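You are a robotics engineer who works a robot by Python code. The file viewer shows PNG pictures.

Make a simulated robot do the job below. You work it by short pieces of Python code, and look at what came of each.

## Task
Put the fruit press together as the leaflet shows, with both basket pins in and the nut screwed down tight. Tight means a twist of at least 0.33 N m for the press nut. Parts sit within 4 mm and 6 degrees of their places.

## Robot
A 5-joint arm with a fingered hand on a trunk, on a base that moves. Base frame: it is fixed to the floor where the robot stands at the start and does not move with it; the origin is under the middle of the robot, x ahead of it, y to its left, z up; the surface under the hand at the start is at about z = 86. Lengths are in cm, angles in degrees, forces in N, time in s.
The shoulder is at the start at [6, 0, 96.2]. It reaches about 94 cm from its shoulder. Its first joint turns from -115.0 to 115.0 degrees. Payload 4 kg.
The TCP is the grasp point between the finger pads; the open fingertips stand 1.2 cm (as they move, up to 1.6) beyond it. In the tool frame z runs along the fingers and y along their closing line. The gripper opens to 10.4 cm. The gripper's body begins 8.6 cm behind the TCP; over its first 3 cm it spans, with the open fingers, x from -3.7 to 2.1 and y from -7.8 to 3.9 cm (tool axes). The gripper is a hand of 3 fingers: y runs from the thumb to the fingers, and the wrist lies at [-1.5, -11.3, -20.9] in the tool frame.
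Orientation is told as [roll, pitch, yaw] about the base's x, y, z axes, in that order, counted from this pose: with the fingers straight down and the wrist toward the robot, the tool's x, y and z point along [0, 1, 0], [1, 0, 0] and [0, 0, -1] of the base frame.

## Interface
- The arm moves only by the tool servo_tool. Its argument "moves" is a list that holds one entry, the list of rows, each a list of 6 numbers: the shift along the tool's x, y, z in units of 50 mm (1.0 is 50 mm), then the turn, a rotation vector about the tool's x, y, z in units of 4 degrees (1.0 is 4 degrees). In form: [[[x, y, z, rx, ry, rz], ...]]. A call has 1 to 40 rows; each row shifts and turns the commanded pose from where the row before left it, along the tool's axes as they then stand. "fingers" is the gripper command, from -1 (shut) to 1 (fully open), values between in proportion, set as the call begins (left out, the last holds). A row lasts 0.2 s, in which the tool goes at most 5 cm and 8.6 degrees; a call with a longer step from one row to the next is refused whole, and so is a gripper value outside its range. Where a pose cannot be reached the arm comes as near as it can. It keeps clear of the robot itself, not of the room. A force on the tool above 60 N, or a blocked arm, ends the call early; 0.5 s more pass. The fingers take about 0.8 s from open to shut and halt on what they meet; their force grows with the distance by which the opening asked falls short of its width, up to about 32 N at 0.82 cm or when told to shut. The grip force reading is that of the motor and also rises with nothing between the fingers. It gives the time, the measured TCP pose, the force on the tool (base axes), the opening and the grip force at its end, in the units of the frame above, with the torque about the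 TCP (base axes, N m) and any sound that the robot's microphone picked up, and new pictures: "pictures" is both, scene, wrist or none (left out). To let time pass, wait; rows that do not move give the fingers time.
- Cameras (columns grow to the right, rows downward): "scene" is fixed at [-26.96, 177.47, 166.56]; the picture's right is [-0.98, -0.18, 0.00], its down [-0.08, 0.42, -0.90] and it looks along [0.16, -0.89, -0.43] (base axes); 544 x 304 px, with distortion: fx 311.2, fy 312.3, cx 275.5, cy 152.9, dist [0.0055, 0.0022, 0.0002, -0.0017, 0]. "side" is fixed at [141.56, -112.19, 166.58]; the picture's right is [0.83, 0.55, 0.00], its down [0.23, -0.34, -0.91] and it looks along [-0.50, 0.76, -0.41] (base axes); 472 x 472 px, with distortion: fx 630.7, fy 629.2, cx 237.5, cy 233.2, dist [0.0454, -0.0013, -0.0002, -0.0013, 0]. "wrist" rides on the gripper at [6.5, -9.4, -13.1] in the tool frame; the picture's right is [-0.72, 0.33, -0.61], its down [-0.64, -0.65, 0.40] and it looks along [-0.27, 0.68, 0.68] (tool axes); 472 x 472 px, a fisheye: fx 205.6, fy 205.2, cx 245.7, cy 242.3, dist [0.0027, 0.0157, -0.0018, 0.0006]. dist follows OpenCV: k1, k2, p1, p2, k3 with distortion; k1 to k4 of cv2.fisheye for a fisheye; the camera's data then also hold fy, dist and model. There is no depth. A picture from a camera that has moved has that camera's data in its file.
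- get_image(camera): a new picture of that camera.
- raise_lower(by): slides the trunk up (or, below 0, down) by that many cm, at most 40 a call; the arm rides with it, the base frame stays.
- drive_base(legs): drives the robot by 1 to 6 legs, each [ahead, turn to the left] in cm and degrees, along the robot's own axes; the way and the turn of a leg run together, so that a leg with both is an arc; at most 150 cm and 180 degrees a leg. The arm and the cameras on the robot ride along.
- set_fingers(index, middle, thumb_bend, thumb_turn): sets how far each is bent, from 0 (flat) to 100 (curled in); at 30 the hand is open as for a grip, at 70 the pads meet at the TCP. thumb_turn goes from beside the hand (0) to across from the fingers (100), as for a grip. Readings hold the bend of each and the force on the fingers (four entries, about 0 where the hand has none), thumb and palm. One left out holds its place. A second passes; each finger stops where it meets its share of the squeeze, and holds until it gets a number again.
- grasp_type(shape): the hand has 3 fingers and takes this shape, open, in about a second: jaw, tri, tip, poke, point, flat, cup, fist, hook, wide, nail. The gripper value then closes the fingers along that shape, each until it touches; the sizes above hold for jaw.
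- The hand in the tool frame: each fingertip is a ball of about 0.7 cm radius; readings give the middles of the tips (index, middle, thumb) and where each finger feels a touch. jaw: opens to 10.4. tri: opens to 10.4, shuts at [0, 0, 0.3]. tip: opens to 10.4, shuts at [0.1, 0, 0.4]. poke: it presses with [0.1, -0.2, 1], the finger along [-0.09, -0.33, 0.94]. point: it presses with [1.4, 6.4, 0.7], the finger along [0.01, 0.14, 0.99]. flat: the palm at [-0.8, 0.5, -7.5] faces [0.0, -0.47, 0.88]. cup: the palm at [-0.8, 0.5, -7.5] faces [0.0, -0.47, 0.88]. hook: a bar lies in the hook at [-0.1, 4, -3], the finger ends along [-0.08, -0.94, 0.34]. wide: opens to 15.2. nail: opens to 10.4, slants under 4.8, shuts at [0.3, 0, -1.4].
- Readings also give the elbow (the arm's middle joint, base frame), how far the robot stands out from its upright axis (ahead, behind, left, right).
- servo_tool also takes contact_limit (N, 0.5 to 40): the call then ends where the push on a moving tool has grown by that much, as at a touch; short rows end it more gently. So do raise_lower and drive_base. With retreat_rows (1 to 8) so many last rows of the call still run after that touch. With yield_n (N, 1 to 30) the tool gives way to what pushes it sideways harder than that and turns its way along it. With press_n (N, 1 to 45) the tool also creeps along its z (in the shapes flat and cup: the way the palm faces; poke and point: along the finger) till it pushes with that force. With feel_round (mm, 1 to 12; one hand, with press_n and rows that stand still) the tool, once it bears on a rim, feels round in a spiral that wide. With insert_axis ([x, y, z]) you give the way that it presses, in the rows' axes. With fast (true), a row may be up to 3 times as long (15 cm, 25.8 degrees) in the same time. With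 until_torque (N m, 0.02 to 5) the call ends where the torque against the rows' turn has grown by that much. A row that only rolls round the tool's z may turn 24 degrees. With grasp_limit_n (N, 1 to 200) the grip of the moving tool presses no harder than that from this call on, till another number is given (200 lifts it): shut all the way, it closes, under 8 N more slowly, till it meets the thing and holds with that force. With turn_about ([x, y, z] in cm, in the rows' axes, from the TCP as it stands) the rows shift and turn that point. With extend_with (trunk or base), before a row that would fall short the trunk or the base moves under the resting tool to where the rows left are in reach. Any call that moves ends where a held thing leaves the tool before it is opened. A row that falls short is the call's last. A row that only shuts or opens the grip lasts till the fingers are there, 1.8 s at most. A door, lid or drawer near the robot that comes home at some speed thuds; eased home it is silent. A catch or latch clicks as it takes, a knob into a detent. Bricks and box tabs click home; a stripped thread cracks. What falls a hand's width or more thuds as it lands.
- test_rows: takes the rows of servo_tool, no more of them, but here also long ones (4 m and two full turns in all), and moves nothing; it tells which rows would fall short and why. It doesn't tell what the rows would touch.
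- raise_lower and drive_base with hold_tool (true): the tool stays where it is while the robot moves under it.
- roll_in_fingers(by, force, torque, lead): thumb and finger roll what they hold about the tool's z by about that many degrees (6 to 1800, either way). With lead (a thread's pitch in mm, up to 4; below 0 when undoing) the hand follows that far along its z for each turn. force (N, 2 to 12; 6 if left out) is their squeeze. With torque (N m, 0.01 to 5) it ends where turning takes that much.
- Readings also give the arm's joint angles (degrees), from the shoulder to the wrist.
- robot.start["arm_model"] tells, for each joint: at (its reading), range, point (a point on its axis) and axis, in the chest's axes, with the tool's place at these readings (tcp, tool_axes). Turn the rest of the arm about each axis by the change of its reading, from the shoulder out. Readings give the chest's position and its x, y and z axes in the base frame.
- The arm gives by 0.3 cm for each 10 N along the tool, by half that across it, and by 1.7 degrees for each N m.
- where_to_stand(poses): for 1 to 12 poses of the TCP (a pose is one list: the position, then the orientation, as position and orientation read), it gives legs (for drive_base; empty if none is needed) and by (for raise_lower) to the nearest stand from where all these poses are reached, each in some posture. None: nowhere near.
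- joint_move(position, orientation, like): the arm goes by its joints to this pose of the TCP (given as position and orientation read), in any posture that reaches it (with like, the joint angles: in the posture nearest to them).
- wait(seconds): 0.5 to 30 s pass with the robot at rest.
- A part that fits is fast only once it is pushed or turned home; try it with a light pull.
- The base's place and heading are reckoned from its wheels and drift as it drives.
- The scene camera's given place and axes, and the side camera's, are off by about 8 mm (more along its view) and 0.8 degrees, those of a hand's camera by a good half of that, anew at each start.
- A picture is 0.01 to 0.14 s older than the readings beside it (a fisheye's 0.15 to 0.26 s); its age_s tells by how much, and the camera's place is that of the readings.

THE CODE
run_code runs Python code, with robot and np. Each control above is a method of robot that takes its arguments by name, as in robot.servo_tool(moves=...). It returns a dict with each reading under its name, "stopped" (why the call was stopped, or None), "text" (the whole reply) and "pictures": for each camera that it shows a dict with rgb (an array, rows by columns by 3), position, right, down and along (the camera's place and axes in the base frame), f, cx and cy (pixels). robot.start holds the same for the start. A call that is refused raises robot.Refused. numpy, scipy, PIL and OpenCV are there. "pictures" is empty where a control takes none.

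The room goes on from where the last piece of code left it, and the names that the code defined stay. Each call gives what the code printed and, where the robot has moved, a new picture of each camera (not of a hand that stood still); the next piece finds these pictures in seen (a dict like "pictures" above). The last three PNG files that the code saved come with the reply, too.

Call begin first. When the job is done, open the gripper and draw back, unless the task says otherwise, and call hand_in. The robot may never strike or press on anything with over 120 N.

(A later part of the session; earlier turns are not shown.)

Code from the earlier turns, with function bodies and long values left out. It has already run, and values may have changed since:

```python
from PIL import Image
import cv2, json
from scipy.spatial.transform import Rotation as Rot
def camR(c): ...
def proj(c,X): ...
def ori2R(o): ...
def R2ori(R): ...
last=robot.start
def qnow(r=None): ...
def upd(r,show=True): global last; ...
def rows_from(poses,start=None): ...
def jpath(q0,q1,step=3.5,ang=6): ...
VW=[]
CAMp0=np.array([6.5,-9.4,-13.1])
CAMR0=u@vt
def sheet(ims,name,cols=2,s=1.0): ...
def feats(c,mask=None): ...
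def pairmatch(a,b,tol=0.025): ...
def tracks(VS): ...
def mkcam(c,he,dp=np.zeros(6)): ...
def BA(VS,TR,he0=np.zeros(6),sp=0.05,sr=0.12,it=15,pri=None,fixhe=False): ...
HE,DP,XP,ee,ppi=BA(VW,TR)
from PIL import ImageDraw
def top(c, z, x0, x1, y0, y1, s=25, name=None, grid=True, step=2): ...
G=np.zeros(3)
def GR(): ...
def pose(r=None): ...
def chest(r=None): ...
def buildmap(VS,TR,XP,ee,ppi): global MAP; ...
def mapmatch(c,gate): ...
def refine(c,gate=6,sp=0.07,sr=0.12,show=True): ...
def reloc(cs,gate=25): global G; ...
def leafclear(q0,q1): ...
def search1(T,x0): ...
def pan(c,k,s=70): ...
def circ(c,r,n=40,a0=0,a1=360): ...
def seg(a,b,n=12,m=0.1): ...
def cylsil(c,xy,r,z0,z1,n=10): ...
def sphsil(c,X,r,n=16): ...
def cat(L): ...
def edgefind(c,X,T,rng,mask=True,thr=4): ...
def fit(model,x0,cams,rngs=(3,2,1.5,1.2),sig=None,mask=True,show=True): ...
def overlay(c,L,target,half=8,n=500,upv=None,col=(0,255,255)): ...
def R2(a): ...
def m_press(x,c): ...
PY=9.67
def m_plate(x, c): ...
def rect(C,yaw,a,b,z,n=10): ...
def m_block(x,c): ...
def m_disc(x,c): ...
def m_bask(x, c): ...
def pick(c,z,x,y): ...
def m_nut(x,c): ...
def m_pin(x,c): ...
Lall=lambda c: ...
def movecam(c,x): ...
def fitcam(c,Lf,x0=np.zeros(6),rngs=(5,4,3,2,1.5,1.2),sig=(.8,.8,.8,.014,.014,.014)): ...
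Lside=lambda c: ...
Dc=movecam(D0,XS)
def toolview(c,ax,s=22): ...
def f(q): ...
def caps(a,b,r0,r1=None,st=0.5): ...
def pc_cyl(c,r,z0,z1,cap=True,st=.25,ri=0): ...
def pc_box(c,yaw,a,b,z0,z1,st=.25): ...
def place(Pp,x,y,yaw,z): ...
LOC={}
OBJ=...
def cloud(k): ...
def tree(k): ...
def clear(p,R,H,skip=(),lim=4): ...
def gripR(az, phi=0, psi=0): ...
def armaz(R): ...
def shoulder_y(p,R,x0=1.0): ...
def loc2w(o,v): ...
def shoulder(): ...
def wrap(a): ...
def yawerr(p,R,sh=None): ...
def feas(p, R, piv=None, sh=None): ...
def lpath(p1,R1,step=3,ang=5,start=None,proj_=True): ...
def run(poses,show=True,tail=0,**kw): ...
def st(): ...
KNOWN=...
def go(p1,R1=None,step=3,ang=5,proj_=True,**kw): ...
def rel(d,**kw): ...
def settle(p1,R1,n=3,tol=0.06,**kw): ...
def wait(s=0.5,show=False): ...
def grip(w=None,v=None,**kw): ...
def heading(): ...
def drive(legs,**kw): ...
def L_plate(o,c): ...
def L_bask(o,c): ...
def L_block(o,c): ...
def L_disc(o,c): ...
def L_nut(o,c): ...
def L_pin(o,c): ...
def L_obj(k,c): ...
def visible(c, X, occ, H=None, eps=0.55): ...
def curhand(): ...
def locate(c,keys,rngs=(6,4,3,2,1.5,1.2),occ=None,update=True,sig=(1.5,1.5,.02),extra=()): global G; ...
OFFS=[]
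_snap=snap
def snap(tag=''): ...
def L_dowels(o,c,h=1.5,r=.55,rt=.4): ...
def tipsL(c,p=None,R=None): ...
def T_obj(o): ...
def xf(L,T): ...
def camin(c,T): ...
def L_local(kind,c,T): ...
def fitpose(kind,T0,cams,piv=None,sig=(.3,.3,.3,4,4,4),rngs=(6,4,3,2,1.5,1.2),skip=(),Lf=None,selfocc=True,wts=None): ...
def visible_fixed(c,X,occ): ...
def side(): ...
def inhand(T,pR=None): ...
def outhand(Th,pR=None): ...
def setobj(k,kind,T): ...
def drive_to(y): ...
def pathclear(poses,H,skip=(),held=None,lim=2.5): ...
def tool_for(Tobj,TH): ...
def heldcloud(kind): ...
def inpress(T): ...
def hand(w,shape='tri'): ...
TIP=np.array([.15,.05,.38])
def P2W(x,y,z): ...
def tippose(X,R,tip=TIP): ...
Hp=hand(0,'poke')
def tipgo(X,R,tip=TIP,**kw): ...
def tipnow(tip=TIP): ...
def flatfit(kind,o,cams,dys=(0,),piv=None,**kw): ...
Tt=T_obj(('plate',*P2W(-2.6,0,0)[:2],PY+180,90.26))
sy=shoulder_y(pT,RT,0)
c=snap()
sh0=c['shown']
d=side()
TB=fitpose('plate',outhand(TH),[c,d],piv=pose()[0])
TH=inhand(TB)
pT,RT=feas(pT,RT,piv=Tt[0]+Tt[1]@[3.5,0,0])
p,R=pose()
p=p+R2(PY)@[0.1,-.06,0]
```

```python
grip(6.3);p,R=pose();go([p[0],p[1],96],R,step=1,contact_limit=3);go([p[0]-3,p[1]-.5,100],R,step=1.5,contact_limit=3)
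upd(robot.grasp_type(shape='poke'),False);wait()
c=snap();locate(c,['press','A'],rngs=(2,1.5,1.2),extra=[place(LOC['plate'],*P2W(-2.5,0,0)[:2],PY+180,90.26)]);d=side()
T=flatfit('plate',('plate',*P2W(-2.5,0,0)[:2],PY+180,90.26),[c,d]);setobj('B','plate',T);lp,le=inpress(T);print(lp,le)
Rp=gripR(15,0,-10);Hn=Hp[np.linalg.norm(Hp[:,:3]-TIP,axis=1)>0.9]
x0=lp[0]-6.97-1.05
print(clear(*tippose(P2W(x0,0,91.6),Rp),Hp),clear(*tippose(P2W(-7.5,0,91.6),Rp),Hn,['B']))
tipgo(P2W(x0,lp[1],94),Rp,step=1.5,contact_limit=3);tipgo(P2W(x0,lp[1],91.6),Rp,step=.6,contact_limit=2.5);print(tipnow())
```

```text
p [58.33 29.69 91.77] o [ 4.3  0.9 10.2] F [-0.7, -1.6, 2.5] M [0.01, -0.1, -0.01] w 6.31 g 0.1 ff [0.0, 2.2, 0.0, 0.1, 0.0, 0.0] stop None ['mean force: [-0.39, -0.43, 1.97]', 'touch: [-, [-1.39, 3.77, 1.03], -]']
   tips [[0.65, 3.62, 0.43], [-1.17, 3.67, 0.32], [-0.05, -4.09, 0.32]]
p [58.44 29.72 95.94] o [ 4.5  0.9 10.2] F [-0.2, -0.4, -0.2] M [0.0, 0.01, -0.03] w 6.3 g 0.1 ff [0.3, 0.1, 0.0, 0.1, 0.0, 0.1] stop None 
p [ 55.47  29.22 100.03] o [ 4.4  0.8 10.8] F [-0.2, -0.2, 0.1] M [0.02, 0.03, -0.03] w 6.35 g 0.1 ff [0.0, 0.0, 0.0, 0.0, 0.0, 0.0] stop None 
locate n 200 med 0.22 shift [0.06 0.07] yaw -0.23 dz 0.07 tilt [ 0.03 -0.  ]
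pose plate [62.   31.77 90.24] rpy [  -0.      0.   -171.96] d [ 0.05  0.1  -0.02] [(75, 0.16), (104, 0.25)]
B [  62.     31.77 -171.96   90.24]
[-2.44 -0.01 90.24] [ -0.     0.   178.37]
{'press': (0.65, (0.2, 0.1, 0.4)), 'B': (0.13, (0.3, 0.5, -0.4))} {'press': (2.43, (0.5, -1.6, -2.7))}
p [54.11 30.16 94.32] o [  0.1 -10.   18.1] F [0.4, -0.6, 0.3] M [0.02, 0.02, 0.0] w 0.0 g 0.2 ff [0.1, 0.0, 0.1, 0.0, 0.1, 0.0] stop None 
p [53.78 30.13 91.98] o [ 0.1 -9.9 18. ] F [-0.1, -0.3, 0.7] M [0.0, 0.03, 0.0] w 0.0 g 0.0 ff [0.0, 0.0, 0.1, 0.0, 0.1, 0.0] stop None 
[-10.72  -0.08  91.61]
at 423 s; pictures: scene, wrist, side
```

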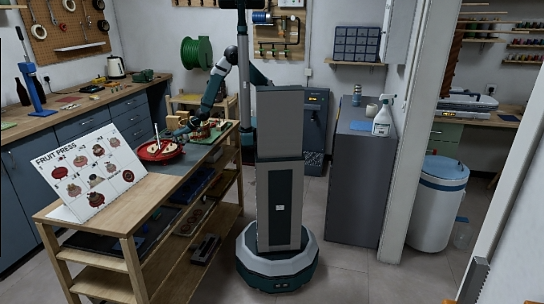

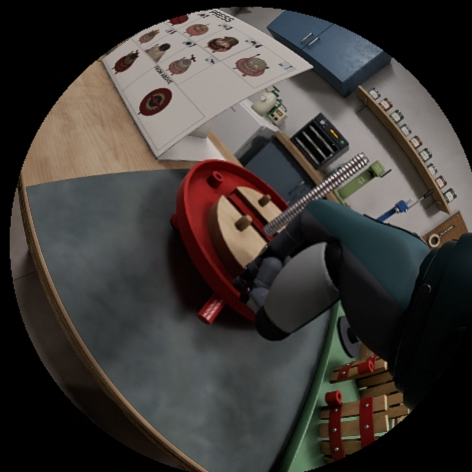

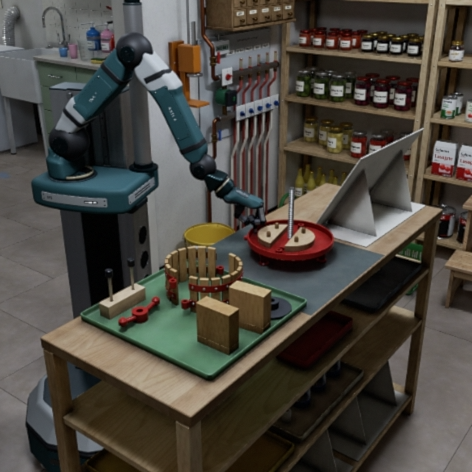

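```python
tipgo(P2W(-7.2,0,91.6),Rp,step=.3,contact_limit=3);wait(show=True);print(tipnow())
tipgo(P2W(-9,0,92),Rp,step=.6);tipgo(P2W(-10,0,100),Rp,step=2)
go([55,28,112],gripR(15,0,10));wait()
OBJ['B']=('plate',*P2W(.1,0,0)[:2],PY+180,90.25)
c=snap();locate(c,['press'],rngs=(3,2,1.5,1.2));d=side();shs=[]
for k in 'AB':
    T=fitpose('plate',T_obj(OBJ[k]),[c,d],sig=(.4,.4,.05,.05,.05,3),skip=[k]);print(k,inpress(T));setobj(k,'plate',T);shs+=c['shown']
overlay(c,shs,(64,32,92),13,900).save('a.png')
```

```text
p [57.06 30.72 92.06] o [ -0.1 -10.   17.9] F [-3.9, -1.8, 1.8] M [0.03, -0.01, 0.03] w 0.0 g 0.0 ff [4.0, 0.0, 0.1, 0.1, 0.1, 0.0] stop stopped in row 12: the force on the tool changed by as much as was asked; the commanded pose now lies on the row's line, as far along as the tool got ['touch: [[0.25, 0.59, -0.06], -, -]', "stopped in row 12: the force on the tool changed by as much as was asked; the commanded pose now lies on the row's line, as far along as the tool got"]
p [57.   30.58 91.99] o [-0.1 -9.9 17.9] F [-5.4, -0.3, 0.0] M [0.02, -0.04, -0.02] w 0.0 g 0.1 ff [5.9, 0.0, 0.0, 0.0, 0.1, 0.0] stop None ['mean force: [-4.95, -0.54, 2.13]', 'touch: [[0.18, 0.63, -0.27], -, -]']
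[-7.47 -0.18 91.62]
p [55.68 30.63 92.54] o [ -0. -10.  18.] F [-0.5, 0.5, -0.3] M [0.0, 0.01, 0.01] w 0.0 g 0.1 ff [0.0, 0.0, 0.1, 0.1, 0.0, 0.0] stop None 
p [ 54.24  30.38 100.3 ] o [  0.2 -10.   18.2] F [-0.4, 0.4, 0.0] M [0.03, -0.01, 0.0] w 0.0 g 0.0 ff [0.0, 0.0, 0.1, 0.0, 0.0, 0.1] stop None 
p [ 55.18  28.07 112.03] o [ 0.3 10.1 15.4] F [1.1, 0.1, 0.2] M [0.03, 0.02, -0.02] w 0.0 g 0.0 ff [0.0, 0.1, 0.0, 0.0, 0.0, 0.0] stop None 
locate n 177 med 0.17 shift [ 0.02 -0.06] yaw 0.38 dz 0.02 tilt [0.01 0.01]
pose plate [64.33 32.07 90.25] rpy [0.01 0.   9.56] d [-0.01 -0.01 -0.01] [(99, 0.17), (100, 0.18)]
A (array([-0.08, -0.11, 90.25]), array([ 0.01,  0.  , -0.11]))
A [64.33 32.07  9.56 90.25]
pose plate [64.45 32.35 90.25] rpy [  -0.      0.   -170.46] d [-0.05  0.15  0.  ] [(104, 0.2), (92, 0.24)]
B (array([ 0.08,  0.15, 90.25]), array([ -0.  ,   0.  , 179.87]))
B [  64.45   32.35 -170.46   90.25]
at 431 s; pictures: scene, wrist, side, a.png
```

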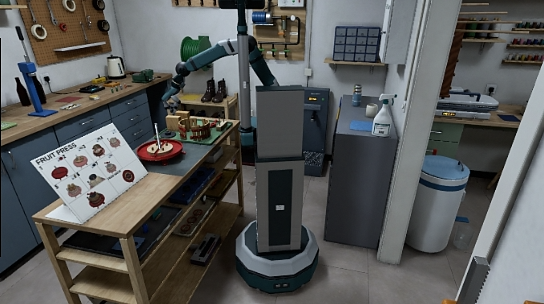

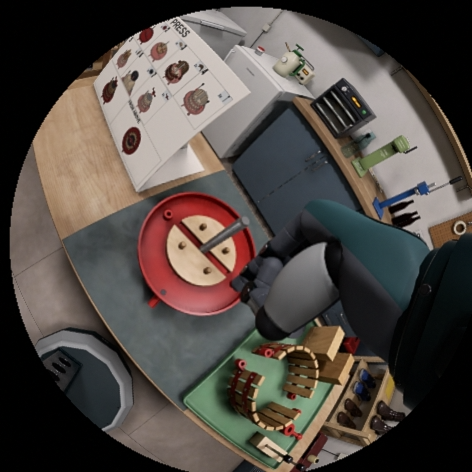

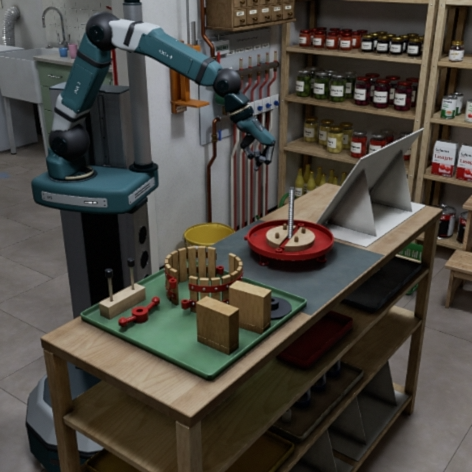

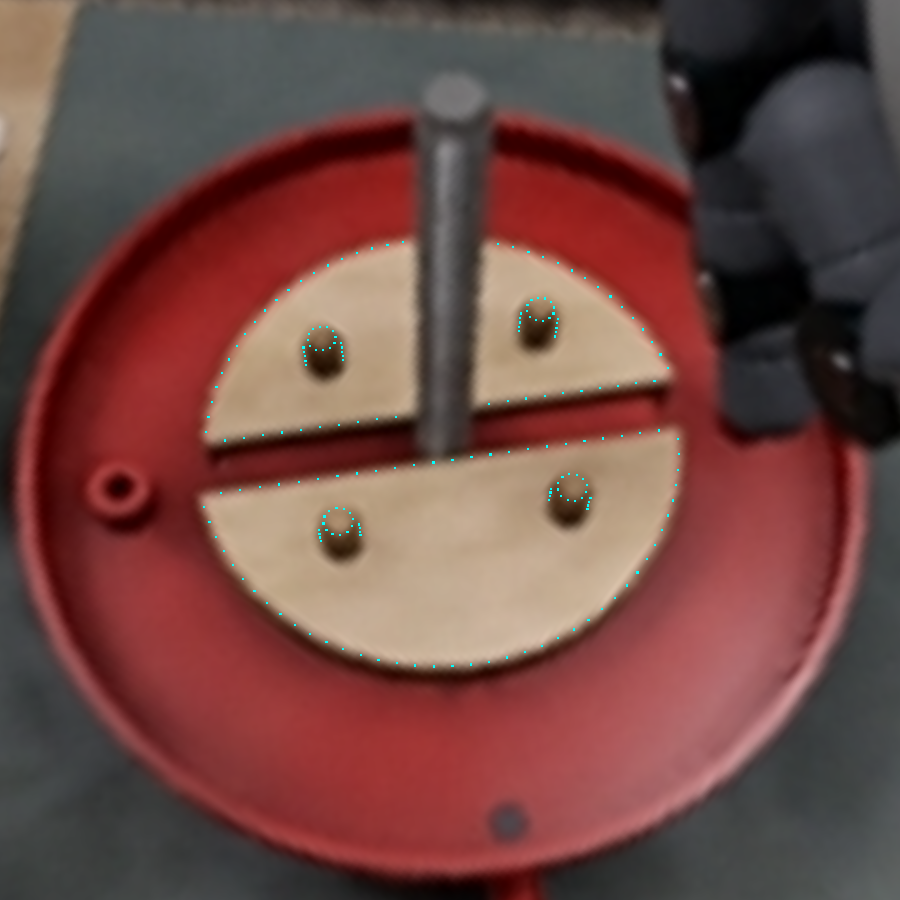

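```python
print(np.mean(OFFS,0),np.std(OFFS,0))
go([57,31,104],gripR(15,0,0));wait()
p0,R0_=pose();cmd=np.zeros(3)
def step(d,**kw):
    p,R=pose();return upd(robot.servo_tool(moves=[[[float(x) for x in np.r_[R.T@np.array(d,float)/5,0,0,0]],[0]*6]],**kw),False)
for d_ in [(0,0,0),(0,0,0),(.1,0,0),(.1,0,0),(.1,0,0),(.1,0,0),(-.1,0,0),(-.1,0,0),(-.1,0,0),(-.1,0,0),(0,.1,0),(0,.1,0),(0,.1,0),(0,-.1,0),(0,-.1,0),(0,-.1,0),(0,0,-1),(0,0,-1),(0,0,1),(0,0,1)]:
    step(d_);cmd+=d_;p,R=pose();c=_snap();pc=c['pt']+c['Rt']@[0,0,.15]
    print(cmd,p-p0-cmd,pc-p0-cmd,Rot.from_matrix(R@R0_.T).as_rotvec(degrees=True),last['joint angles'])
```

```text
[ 0.02  0.07 -0.06 -0.26 -0.04  0.04] [0.08 0.07 0.08 0.07 0.07 0.09]
p [ 56.8   30.78 103.87] o [-0.2 -0.1 18.4] F [0.0, 0.0, -0.4] M [-0.01, -0.02, 0.0] w 0.0 g 0.1 ff [0.0, 0.0, 0.0, 0.0, 0.0, 0.0] stop None 
[0. 0. 0.] [ 0.   -0.01  0.01] [ 0.14  0.02 -0.12] [0. 0. 0.] [-92.0, 24.5, 0.0, 105.6, 0.0, 12.9, -0.1]
[0. 0. 0.] [ 0.   -0.01  0.01] [ 0.14  0.02 -0.12] [0. 0. 0.] [-92.0, 24.5, 0.0, 105.6, 0.0, 12.9, -0.1]
[0.1 0.  0. ] [ 0.18 -0.08  0.01] [-0.    0.1  -0.01] [0. 0. 0.] [-92.0, 24.6, 0.0, 105.2, 0.0, 13.2, -0.1]
[0.2 0.  0. ] [0.06 0.14 0.05] [ 0.19  0.2  -0.05] [-0.13  0.06 -0.  ] [-92.0, 24.8, 0.0, 104.9, 0.0, 13.2, -0.1]
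[0.3 0.  0. ] [0.11 0.1  0.  ] [ 0.2   0.15 -0.18] [-0.13  0.06 -0.  ] [-91.9, 25.0, 0.0, 104.7, 0.0, 13.3, -0.1]
[0.4 0.  0. ] [0.14 0.02 0.13] [ 0.15  0.04 -0.12] [-0.09 -0.03 -0.1 ] [-91.8, 25.0, 0.0, 104.4, 0.0, 13.5, -0.2]
[0.3 0.  0. ] [0.17 0.   0.19] [ 0.28  0.02 -0.03] [-0.09 -0.03 -0.1 ] [-91.8, 25.0, 0.0, 104.6, 0.0, 13.4, -0.2]
[0.2 0.  0. ] [ 0.13  0.08 -0.06] [ 0.23  0.15 -0.08] [-0.09 -0.03 -0.  ] [-91.9, 24.9, 0.0, 104.8, 0.0, 13.3, -0.1]
[0.1 0.  0. ] [0.24 0.13 0.06] [ 0.23  0.11 -0.09] [-0.09 -0.03 -0.  ] [-92.0, 24.8, 0.0, 105.0, 0.0, 13.2, -0.1]
[0. 0. 0.] [ 0.18  0.07 -0.13] [ 0.2   0.12 -0.14] [0. 0. 0.] [-92.0, 24.7, 0.0, 105.2, 0.0, 13.1, -0.1]
[0.  0.1 0. ] [ 0.16  0.1  -0.01] [ 0.21  0.11 -0.03] [0. 0. 0.] [-92.1, 24.7, 0.0, 105.1, 0.0, 13.2, 0.0]
[0.  0.2 0. ] [ 0.09  0.16 -0.03] [ 0.27  0.12 -0.03] [0. 0. 0.] [-92.2, 24.7, 0.0, 105.0, 0.0, 13.2, 0.1]
[0.  0.3 0. ] [0.15 0.01 0.03] [ 0.16  0.11 -0.06] [0.16 0.16 0.1 ] [-92.3, 24.7, 0.0, 104.9, 0.0, 13.3, 0.2]
[0.  0.2 0. ] [0.09 0.   0.11] [ 0.24  0.02 -0.03] [-0.03  0.09 -0.  ] [-92.1, 24.7, 0.0, 105.0, 0.0, 13.3, 0.1]
[0.  0.1 0. ] [0.16 0.1  0.11] [ 0.14 -0.02  0.08] [-0.03  0.09 -0.  ] [-92.1, 24.6, 0.0, 105.2, 0.0, 13.2, 0.0]
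[0. 0. 0.] [0.15 0.02 0.06] [ 0.27  0.07 -0.1 ] [-0.13  0.06 -0.  ] [-92.0, 24.6, 0.0, 105.2, 0.0, 13.2, -0.1]
[ 0.  0. -1.] [ 0.24 -0.03  0.11] [ 0.24  0.06 -0.11] [-0.13  0.06 -0.  ] [-92.0, 25.6, 0.0, 105.5, 0.0, 11.9, -0.1]
[ 0.  0. -2.] [0.17 0.12 0.12] [0.37 0.15 0.07] [-0.03  0.09 -0.  ] [-92.0, 26.6, 0.0, 105.8, 0.0, 10.6, -0.1]
[ 0.  0. -1.] [0.1  0.05 0.12] [0.2  0.02 0.06] [-0.03  0.09 -0.  ] [-92.0, 25.4, 0.0, 105.6, 0.0, 11.9, -0.1]
[0. 0. 0.] [ 0.16  0.11 -0.05] [ 0.24  0.17 -0.03] [-0.03  0.09 -0.  ] [-92.0, 24.6, 0.0, 105.2, 0.0, 13.2, -0.1]
at 444 s; pictures: scene, wrist, side
```

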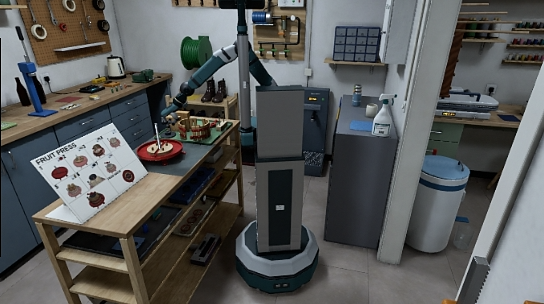

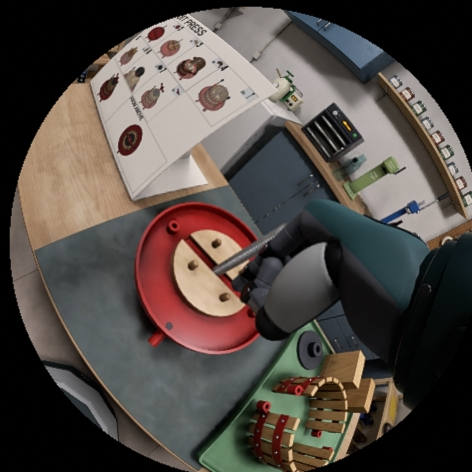

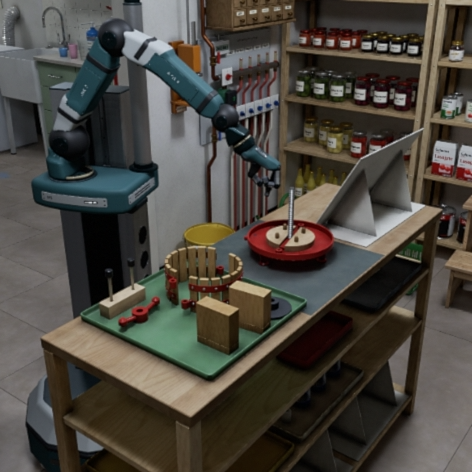

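```python
OFP=np.mean(OFFS,0)[:3];OFR=Rot.from_rotvec(np.mean(OFFS,0)[3:],degrees=True).as_matrix()
def rawpose(r): return np.array(r['position'],float),ori2R(r['orientation'])
EST=list(rawpose(last))
def fuse(a,b,K,KR):
    d=b[0]-a[0];w=Rot.from_matrix(b[1]@a[1].T).as_rotvec();n=np.linalg.norm(d)
    K=K if n<0.22 else min(1,K+(n-.22)/.15*(1-K));KR=KR if np.degrees(np.linalg.norm(w))<.35 else 1
    return [a[0]+K*d,Rot.from_rotvec(w*KR).as_matrix()@a[1]]
def toW(e): return GR()@e[0]+[G[0],G[1],0],GR()@e[1]
def toO(e): return [GR().T@(e[0]-[G[0],G[1],0]),GR().T@e[1]]
def pose(r=None): return toW(EST) if r is None else toW(rawpose(r))
def upd(r,show=False,pred=None,K=.25):
    global last,EST
    m=rawpose(r)
    if pred is not None: EST=fuse(toO(pred),m,K,.4) if not r['stopped'] else list(m)
    elif np.linalg.norm(m[0]-np.array(last['position']))>0.04 or np.linalg.norm(m[0]-EST[0])>.22: EST=fuse(EST,m,.3,.4)
    last=r
    if show: st()
    return r
def run(poses,show=True,tail=0,**kw):
    for i in range(0,len(poses),38):
        ps=poses[i:i+38];L=np.linalg.norm(ps[-1][0]-pose()[0]);rows=rows_from(ps)+[[0.]*6]*tail
        r=upd(robot.servo_tool(moves=[rows],**kw),False,pred=ps[-1],K=min(.6,.2+L*.02))
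        if r['stopped'] or 'out of reach' in r['text']: break
    if show: st()
    return r
def goq(q1,**kw):
    q1=np.array(q1,float);return run(jpath(qnow(),q1),**kw)
def snap(tag=''):
    global EST
    r=robot.get_image(camera='wrist');c=r['pictures']['wrist'];c['tag']=tag
    u,s,vt=np.linalg.svd(camR(c));Ro=(u@vt)@CAMR0.T;po=np.array(c['position'])-Ro@CAMp0
    Rm=Ro@OFR.T;EST=fuse(EST,(po-Rm@OFP,Rm),.25,.4)
    c['Ro']=EST[1]@OFR;c['po']=EST[0]+EST[1]@OFP;c['pt'],c['Rt']=toW((c['po'],c['Ro']))
    c=mkcam(c,HE);c['H']=curhand();VW.append(c);return c
_locate=locate
def locate(c,keys,**kw):
    global EST
    _locate(c,keys,**kw)
    if kw.get('update',True) and c is VW[-1]:
        M=camR(c)@(Rot.from_rotvec(HE[3:]).as_matrix()@CAMR0).T;pt=c['position']-M@(CAMp0+HE[:3]);Rm=M@OFR.T
        EST=toO((pt-Rm@OFP,Rm))
    return c
def tipsL(c,p=None,R=None):
    if p is None:p,R=pose()
    return [sphsil(c,p+R@np.array(t),.7) for t in last['fingertips']]
def st():
    p,R=pose();r=last
    extra=[l for l in r['text'].split('\n') if l.split(':')[0] not in KNOWN and not l.startswith('stopped in row')]
    print('p',p,'o',R2ori(R).round(1),'F',r['contact_force'],'M',r['moment'],'w',r['grip_width'],'g',r['grasp_force'],'ff',r['finger forces'],'STOP '+r['stopped'][:70] if r['stopped'] else '',extra or '')
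Rp=gripR(15,0,-5);dB=inpress((loc2w(OBJ['B'],(2.95,-3.2,0)),np.eye(3)))[0];print(dB)
print(clear(*tippose(P2W(dB[0],dB[1]+1.8,93.1),Rp),Hn),clear(*tippose(P2W(dB[0],dB[1]+1.1,93.1),Rp),Hn))
```

```text
[-2.87  3.36 90.25]
{'press': (1.93, (-1.5, 2.1, -8.6)), 'A': (3.01, (-1.1, 3.4, -3.0)), 'B': (0.79, (0.3, 0.5, -0.4))} {'press': (1.24, (-1.5, 2.5, -8.4)), 'A': (2.84, (-1.1, 3.4, -3.0)), 'B': (0.11, (0.3, 0.5, -0.4))}
at 444 s; pictures: none, as the robot has not moved
```

```python
tipgo(P2W(dB[0],dB[1]+2.2,100),Rp,step=2);tipgo(P2W(dB[0],dB[1]+2,95),Rp,step=1.5,contact_limit=3);wait();c=snap();locate(c,['press','A','B'],rngs=(2,1.5,1.2))
tipgo(P2W(dB[0],dB[1]+1.7,93.1),Rp,step=.7,contact_limit=3)
for yy in (1.3,1.18,1.08,.98,.9):
    tipgo(P2W(dB[0],dB[1]+yy,93.1),Rp,step=.15,show=False);wait();c=snap();locate(c,['press','A'],rngs=(1.5,1.2),update=False)
    T=fitpose('plate',T_obj(OBJ['B']),[c,side()],sig=(.3,.3,.02,.05,.05,2),skip=['B'],rngs=(3,2,1.5,1.2));lp=inpress(T);print(yy,lp,last['finger forces'])
    if lp[0][1]<0.0: break
setobj('B','plate',T)
tipgo(P2W(dB[0]-.5,dB[1]+2,93.5),Rp,step=.5);tipgo(P2W(dB[0]-2,dB[1]+2,104),Rp,step=2)
```

```text
p [ 60.65  36.96 100.4 ] o [ 0.  -5.  22.3] F [0.1, 0.7, 0.2] M [0.02, 0.02, -0.02] w 0.0 g 0.2 ff [0.1, 0.0, 0.0, 0.0, 0.0, 0.1]  
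p [60.66 36.81 95.37] o [ 0.  -5.  22.2] F [0.5, -0.4, -0.8] M [-0.01, 0.03, -0.04] w 0.0 g 0.1 ff [0.0, 0.0, 0.1, 0.1, 0.0, 0.1]  
locate n 182 med 0.21 shift [ 0.02 -0.05] yaw 0.13 dz -0.07 tilt [0.03 0.04]
p [60.71 36.5  93.49] o [-0.  -5.  22.2] F [-0.1, -0.3, 0.1] M [0.01, -0.01, -0.02] w 0.0 g 0.0 ff [0.0, 0.1, 0.0, 0.1, 0.0, 0.1]  
locate n 139 med 0.17 shift [-0.06 -0.02] yaw -0.15 dz -0.01 tilt [-0.   -0.01]
pose plate [64.39 32.38 90.24] rpy [   0.      0.01 -170.28] d [-0.06  0.03 -0.01] [(60, 0.12), (90, 0.2)]
1.3 (array([ 0.02,  0.19, 90.24]), array([   0.  ,    0.01, -179.95])) [0.0, 0.0, 0.0, 0.1, 0.1, 0.0]
locate n 139 med 0.24 shift [-0.06 -0.  ] yaw -0.07 dz -0.02 tilt [-0.02  0.  ]
pose plate [64.4  32.37 90.24] rpy [   0.      0.   -170.17] d [-0.05  0.02 -0.01] [(59, 0.15), (90, 0.21)]
1.18 (array([ 0.03,  0.18, 90.24]), array([   0.  ,    0.  , -179.84])) [0.0, 0.1, 0.1, 0.1, 0.1, 0.1]
locate n 142 med 0.21 shift [-0.04 -0.02] yaw -0.11 dz -0.06 tilt [0.01 0.01]
pose plate [64.39 32.3  90.24] rpy [  -0.      0.   -170.07] d [-0.06 -0.05 -0.01] [(58, 0.11), (90, 0.25)]
1.08 (array([ 0.01,  0.11, 90.24]), array([  -0.  ,    0.  , -179.74])) [0.2, 0.0, 0.0, 0.1, 0.0, 0.1]
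locate n 144 med 0.24 shift [ 0.01 -0.  ] yaw -0.18 dz -0.09 tilt [0.04 0.02]
pose plate [64.43 32.19 90.25] rpy [   0.      0.   -170.18] d [-0.02 -0.17 -0.01] [(59, 0.14), (86, 0.21)]
0.98 (array([ 0.03, -0.01, 90.25]), array([   0.  ,    0.  , -179.85])) [0.1, 0.0, 0.0, 0.0, 0.0, 0.0]
B [  64.43   32.19 -170.18   90.25]
p [60.23 36.74 93.88] o [ 0.1 -5.  22.5] F [0.4, 0.0, 0.6] M [-0.03, -0.01, 0.01] w 0.0 g 0.1 ff [0.0, 0.0, 0.1, 0.0, 0.1, 0.1]  
p [ 58.73  36.55 104.38] o [ 0.1 -5.  22.8] F [-0.5, 0.0, -0.3] M [0.01, -0.03, -0.01] w 0.0 g 0.1 ff [0.0, 0.0, 0.0, 0.0, 0.0, 0.0]
at 457 s; pictures: scene, wrist, side
```

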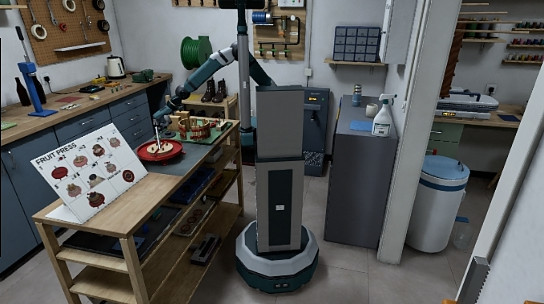

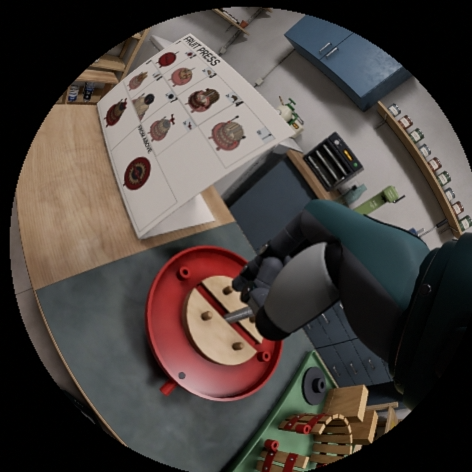

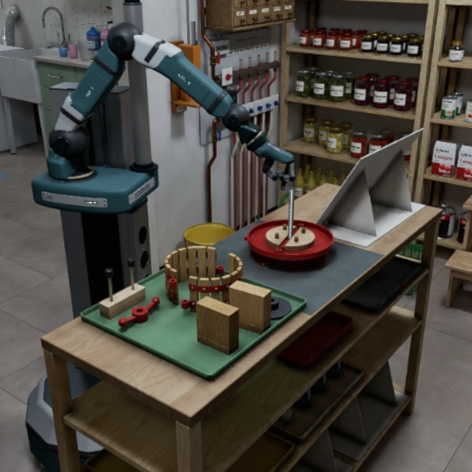

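```python
def wgrasp(o,lg,R,dx=0.22):
    return loc2w(o,lg)+R@[dx,0,-.4]
R1=gripR(OBJ['B1'][3],0,3);lg1=(7.72,0,7.25);p1=wgrasp(OBJ['B1'],lg1,R1);sy=shoulder_y(p1,R1,1.5)
print(sy,clear(p1,R1,hand(3.2,'jaw')))
To=('bask',64.4,32.19,PY,90.25);R_=gripR(PY,0,3);p_=wgrasp(To,lg1,R_);print(shoulder_y(p_,R_,0),clear(p_,R_,hand(3.2,'jaw')))
go([52,22,114],gripR(10));upd(robot.grasp_type(shape='jaw'));grip(3.4,grasp_limit_n=24)
drive([[0,-84.5-heading()]]);drive_to(sy)
go(p1+[0,0,12],R1);wait();c=snap();reloc(c);locate(c,['B1','B2','K1','K2','disc','nut','press'])
print(R2ori(feas(p1,R1)[1]))
overlay(c,c['shown'],(64,0,92),16,900).save('a.png')
```

```text
1.436885451862946 {'B1': (1.07, (0.6, 2.3, 0.4)), 'K1': (1.46, (-1.2, 5.1, -3.4))}
19.765997366845514 {'press': (2.41, (0.0, -5.0, -11.8))}
p [ 51.75  22.06 114.19] o [ 0.2 -0.1 11. ] F [-0.4, 0.2, 0.1] M [-0.04, 0.01, 0.0] w 0.0 g 0.0 ff [0.0, 0.1, 0.1, 0.0, 0.0, 0.1]  
p [ 51.72  22.05 114.15] o [ 0.2 -0.1 11. ] F [-0.3, 0.2, -0.4] M [0.01, 0.02, 0.03] w 3.31 g 0.0 ff [0.0, 0.0, 0.1, 0.1, 0.1, 0.1]  ['mean force: [-0.03, -0.04, 0.09]']
   tips [[0.57, 2.39, 0.34], [-1.1, 2.5, 0.36], [0.03, -2.47, 0.32]]
drive None base [  0.23  16.58 115.3 ] heading -84.44 shoulder [ 0.81 10.61] []
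drive None base [  1.04   7.47 115.27] heading -84.36 shoulder [1.63 1.5 ] []
p [ 67.65  -1.16 106.07] o [-0.   3.  -3.6] F [1.1, -0.1, -0.3] M [0.02, 0.04, -0.01] w 3.34 g 0.0 ff [0.1, 0.0, 0.0, 0.0, 0.0, 0.1]  
reloc n 65 inl 44 med 0.52 G [0.09 0.17] 0.46 tcp shift [0.01 0.21 0.  ]
locate n 632 med 0.18 shift [-0.04 -0.05] yaw 0.03 dz 0.04 tilt [ 0.07 -0.02]
[ 0.    3.   -3.64]
at 468 s; pictures: scene, wrist, side, a.png
```

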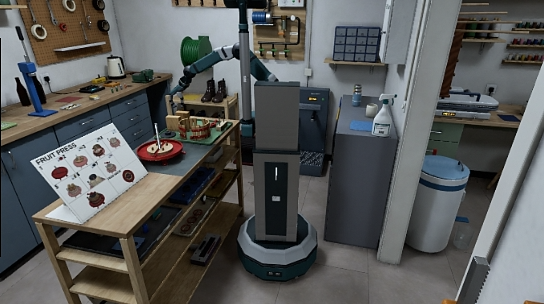

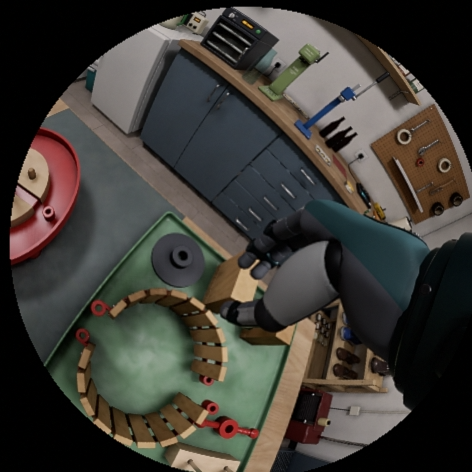

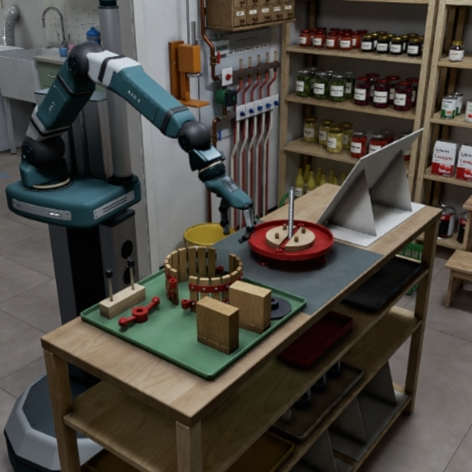

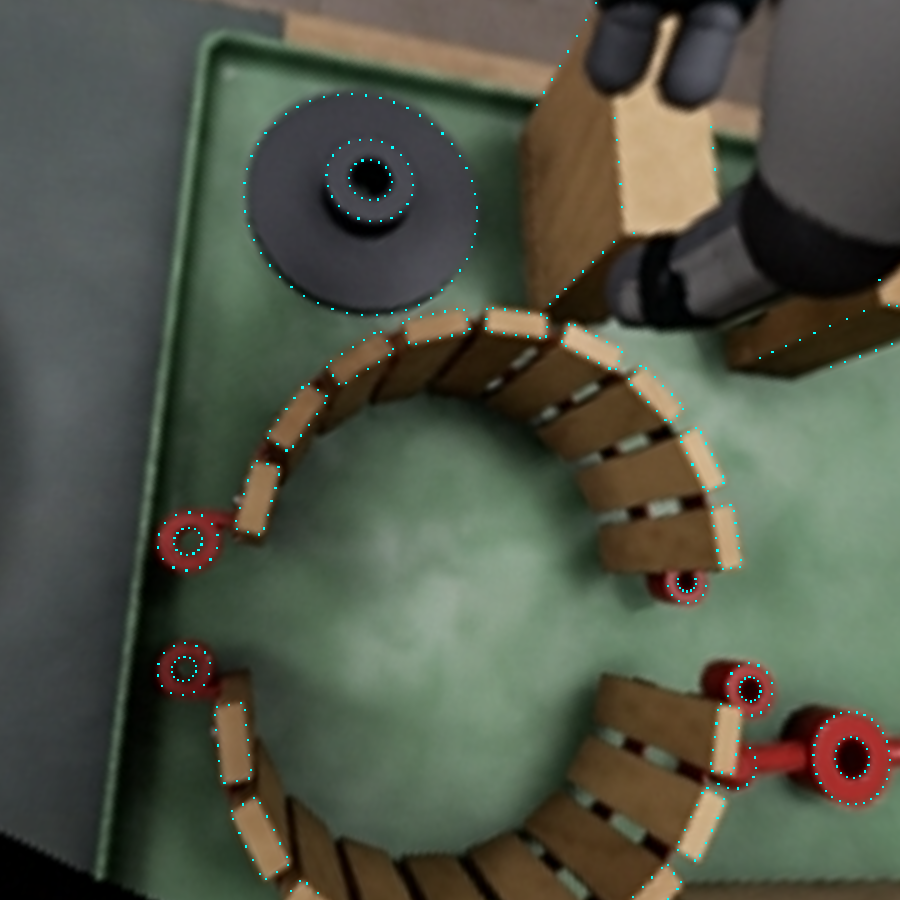

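```python
o=OBJ['B1'];s=40;a,z=np.meshgrid(np.radians(np.linspace(-100,20,700)+o[3]),np.linspace(97,86,11*s))
X=np.c_[o[1]+8.2*np.cos(a.ravel()),o[2]+8.2*np.sin(a.ravel()),z.ravel()];m=proj(Dc,X).reshape(a.shape+(2,)).astype(np.float32)
im=Image.fromarray(cv2.remap(Dc['rgb'],m[...,0],m[...,1],cv2.INTER_CUBIC));dr=ImageDraw.Draw(im)
for zz in range(87,97):dr.text((2,(97-zz)*s-5),str(zz),fill=(255,255,0));[dr.point((x,(97-zz)*s),fill=(0,255,255)) for x in range(0,700,6)]
im.resize((1400,880)).save('a.png')
```

```text
at 468 s; pictures: a.png
```

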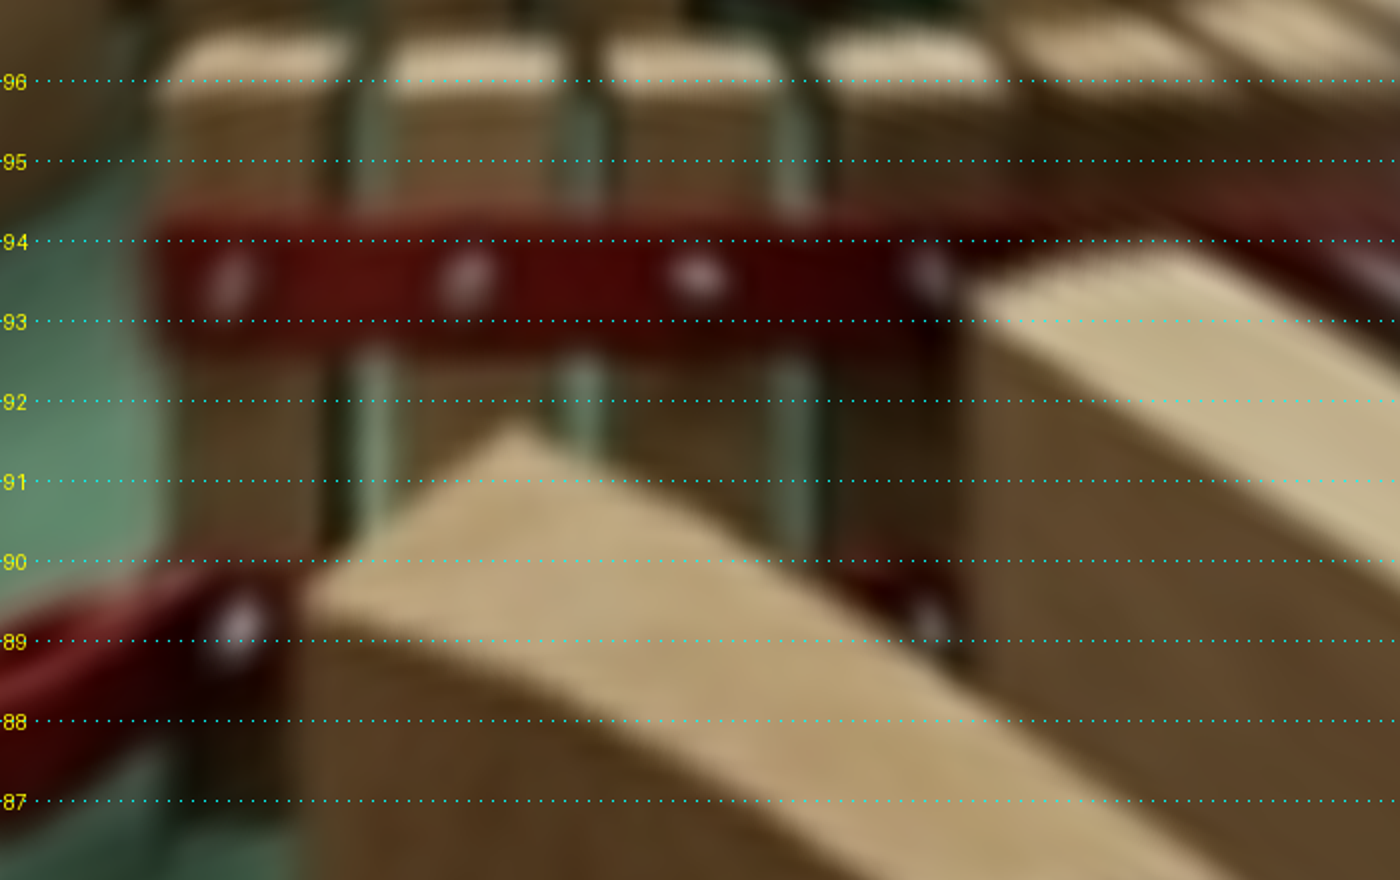

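```python
go(p1+[0,0,4.5],R1,step=2);wait();c=snap();locate(c,['B1','B2','K1','disc'],rngs=(2,1.5,1.2))
go(p1,R1,step=1,contact_limit=3);print(p1)
TH=inhand(T_obj(OBJ['B1']));oB1=OBJ.pop('B1')
grip(v=-1,grasp_limit_n=24);wait(1,show=True);print(last['fingertips'])
rel([0,0,2],step=0.5);wait(1.5,show=True);print(last['fingertips'])
c=snap();d=side();TB=fitpose('bask',outhand(TH),[c,d],piv=pose()[0],sig=(.3,.3,.3,5,5,4),rngs=(8,6,4,3,2,1.5,1.2));TH=inhand(TB)
sheet([overlay(c,c['shown'],p1+[-5,2,0],11,700),overlay(d,d['shown'],p1+[-4,0,0],13,700)],'a.png')
```

```text
p [67.81 -1.09 98.25] o [-0.   3.  -3.5] F [-1.3, 0.9, 0.1] M [0.0, 0.02, -0.02] w 3.34 g 0.0 ff [0.1, 0.0, 0.0, 0.2, 0.0, 0.0]  
locate n 348 med 0.23 shift [ 0.06 -0.06] yaw 0.01 dz 0.02 tilt [0.03 0.04]
p [67.7  -1.04 94.01] o [-0.   3.  -3.5] F [1.4, 0.0, 1.6] M [0.02, 0.0, 0.02] w 3.34 g 0.0 ff [0.0, 0.0, 0.1, 0.1, 0.0, 0.0]  
[67.72 -1.1  93.95]
p [67.69 -1.01 94.03] o [ 0.   3.  -3.4] F [-1.1, 0.7, -0.2] M [0.01, -0.03, 0.0] w 0.09 g 24.3 ff [15.8, 7.4, 0.1, 0.0, 23.5, 0.1]  ['mean force: [0.03, 0.06, 0.23]', 'touch: [[0.53, 0.3, 0.42], [-1.08, 0.39, 0.4], [-0.12, -0.43, 0.31]]']
   tips [[0.52, 0.68, 0.44], [-1.16, 0.79, 0.38], [-0.15, -1.01, 0.19]]
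p [67.69 -1.01 94.03] o [ 0.   3.  -3.4] F [-0.3, 0.1, -1.0] M [-0.06, -0.05, 0.02] w 0.04 g 24.2 ff [15.5, 8.7, 0.0, 0.1, 24.3, 0.1]  ['mean force: [-0.14, 0.12, -0.01]', 'touch: [[0.79, 0.31, 0.42], [-0.97, 0.33, 0.43], [-0.02, -0.59, 0.27]]']
[[0.69, 0.65, 0.43], [-1.03, 0.74, 0.42], [-0.02, -1.02, 0.27]]
p [67.68 -1.   96.04] o [ 0.   2.9 -3.4] F [-0.6, 0.7, -1.6] M [0.04, -0.06, -0.02] w 0.03 g 24.1 ff [15.2, 8.7, 0.1, 0.1, 23.9, 0.0]  ['touch: [[0.66, 0.26, 0.38], [-1.05, 0.41, 0.43], [0.01, -0.49, 0.22]]']
p [67.68 -1.   96.04] o [ 0.   2.9 -3.4] F [-0.8, -0.3, -2.7] M [-0.01, -0.09, -0.02] w 0.04 g 24.2 ff [15.1, 8.4, 0.0, 0.0, 23.4, 0.0]  ['mean force: [0.09, -0.23, -2.29]', 'touch: [[0.72, 0.34, 0.44], [-0.95, 0.33, 0.41], [0.03, -0.53, 0.33]]']
[[0.69, 0.65, 0.43], [-1.03, 0.74, 0.42], [-0.02, -1.02, 0.27]]
pose bask [60.12 -0.99 88.16] rpy [ 1.05 -0.7  -1.38] d [ 0.03 -0.04 -0.07] [(155, 0.19), (142, 0.25)]
at 478 s; pictures: scene, wrist, side, a.png
```

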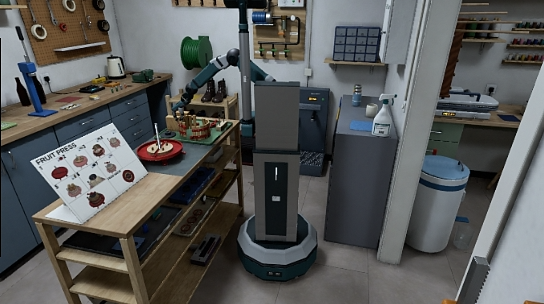

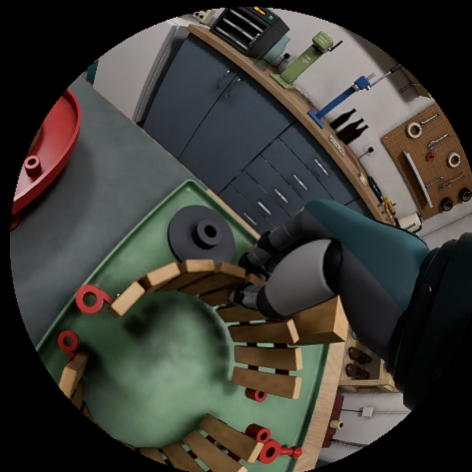

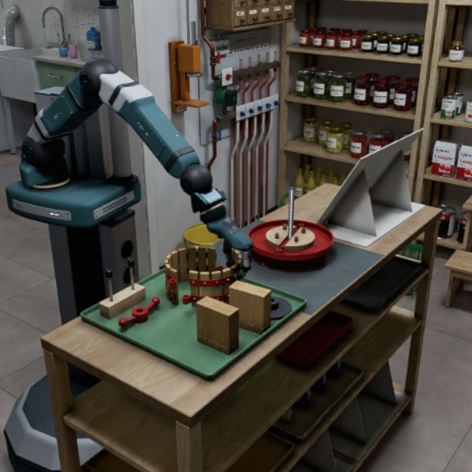

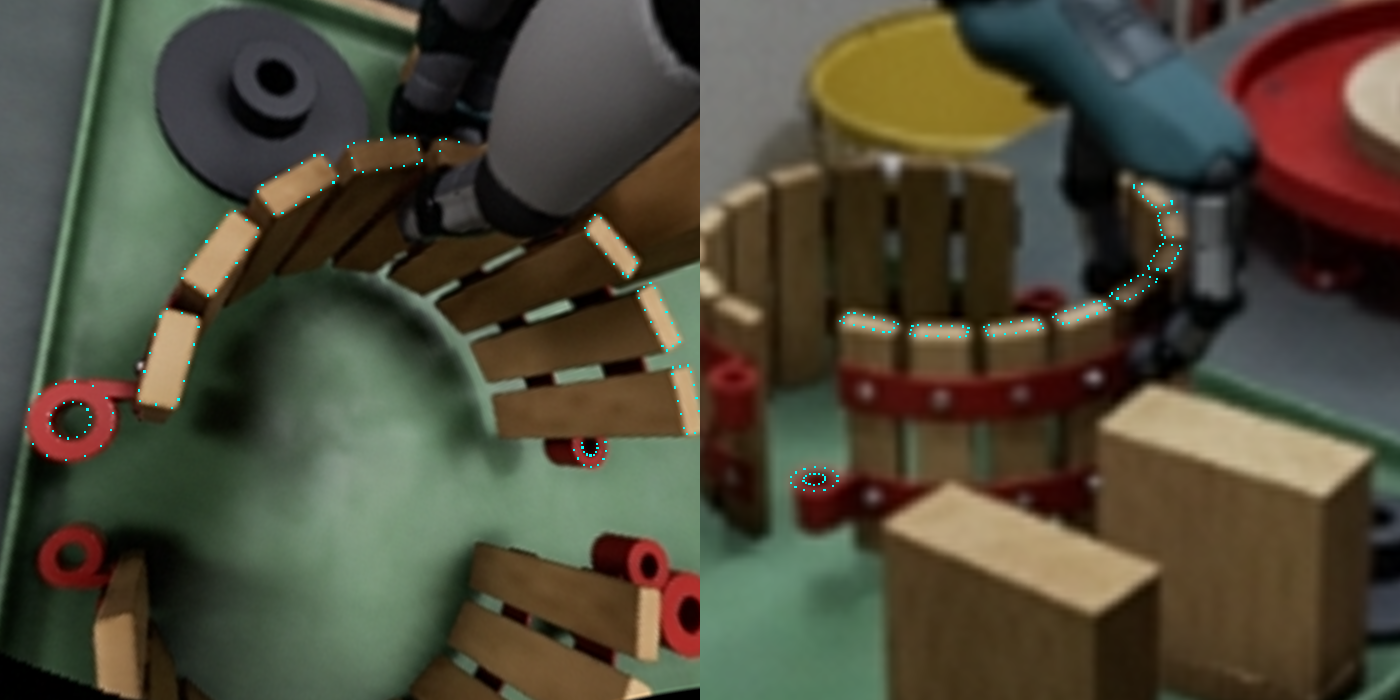

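```python
p,R=pose();go([p[0],p[1],116.5],R,step=1.5)
Tt=T_obj(('bask',*P2W(1.2,0,0)[:2],PY,90.25));pT,RT=tool_for(Tt,TH);sy=shoulder_y(pT,RT,-.3);print(pT,R2ori(RT),sy)
drive_to(sy);st()
go([pT[0],pT[1],116.5],RT,step=2);wait()
c=snap();reloc(c);locate(c,['press','A','B'],extra=[heldcloud('bask')]);sh0=c['shown']
d=side();TB=fitpose('bask',outhand(TH),[c,d],piv=pose()[0]);TH=inhand(TB);print(inpress(TB))
pT,RT=tool_for(Tt,TH);print(pT,R2ori(RT),yawerr(pT,RT),shoulder_y(pT,RT,shoulder()[0]),shoulder())
overlay(c,c['shown']+sh0,(66,32,104),16,900).save('a.png')
```

```text
p [ 67.69  -1.   116.43] o [ 0.1  2.9 -3.6] F [-0.5, -1.2, -2.2] M [-0.01, -0.06, -0.01] w 0.08 g 23.9 ff [16.5, 8.2, 0.0, 0.0, 24.9, 0.1]  ['touch: [[0.65, 0.34, 0.46], [-1.12, 0.34, 0.44], [0.08, -0.47, 0.34]]']
[73.12 34.   98.03] [-1.04  3.55  7.59] 24.64185214308238
drive None base [ -1.28  31.17 115.43] heading -84.2 shoulder [-0.68 25.2 ] ['touch: [[0.69, 0.27, 0.5], [-1.2, 0.26, 0.44], [0.01, -0.6, 0.28]]']
p [ 65.3   22.7  116.28] o [ 0.1  2.8 -3.7] F [-0.3, -1.6, -1.9] M [-0.03, -0.09, -0.02] w 0.02 g 24.1 ff [15.9, 8.0, 0.1, 0.0, 23.8, 0.1]  ['mean force: [0.13, -0.02, -2.17]', 'touch: [[0.69, 0.28, 0.46], [-1.26, 0.31, 0.39], [-0.01, -0.64, 0.36]]']
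p [ 73.15  33.99 116.57] o [-0.9  3.5  7.1] F [0.2, -0.1, -1.7] M [0.01, -0.08, 0.04] w 0.02 g 24.3 ff [16.0, 7.8, 0.0, 0.1, 23.7, 0.1]  ['touch: [[0.71, 0.29, 0.48], [-1.18, 0.28, 0.41], [-0.05, -0.56, 0.21]]']
reloc n 62 inl 45 med 0.69 G [0.01 0.52] 0.34 tcp shift [-0.01  0.31  0.  ]
locate n 270 med 0.16 shift [ 0.06 -0.16] yaw -0.01 dz 0.03 tilt [0.02 0.03]
pose bask [ 65.84  32.85 108.73] rpy [-0.6  -1.59  7.07] d [-0.03 -0.    0.07] [(155, 0.22), (145, 0.5)]
(array([  1.53,   0.41, 108.73]), array([-0.6 , -1.59, -2.6 ]))
[73.14 34.   97.95] [-0.21  5.09  9.39] -4.356340586947084 20.561742012059383 [ -0.66  25.56 115.43]
at 486 s; pictures: scene, wrist, side, a.png
```

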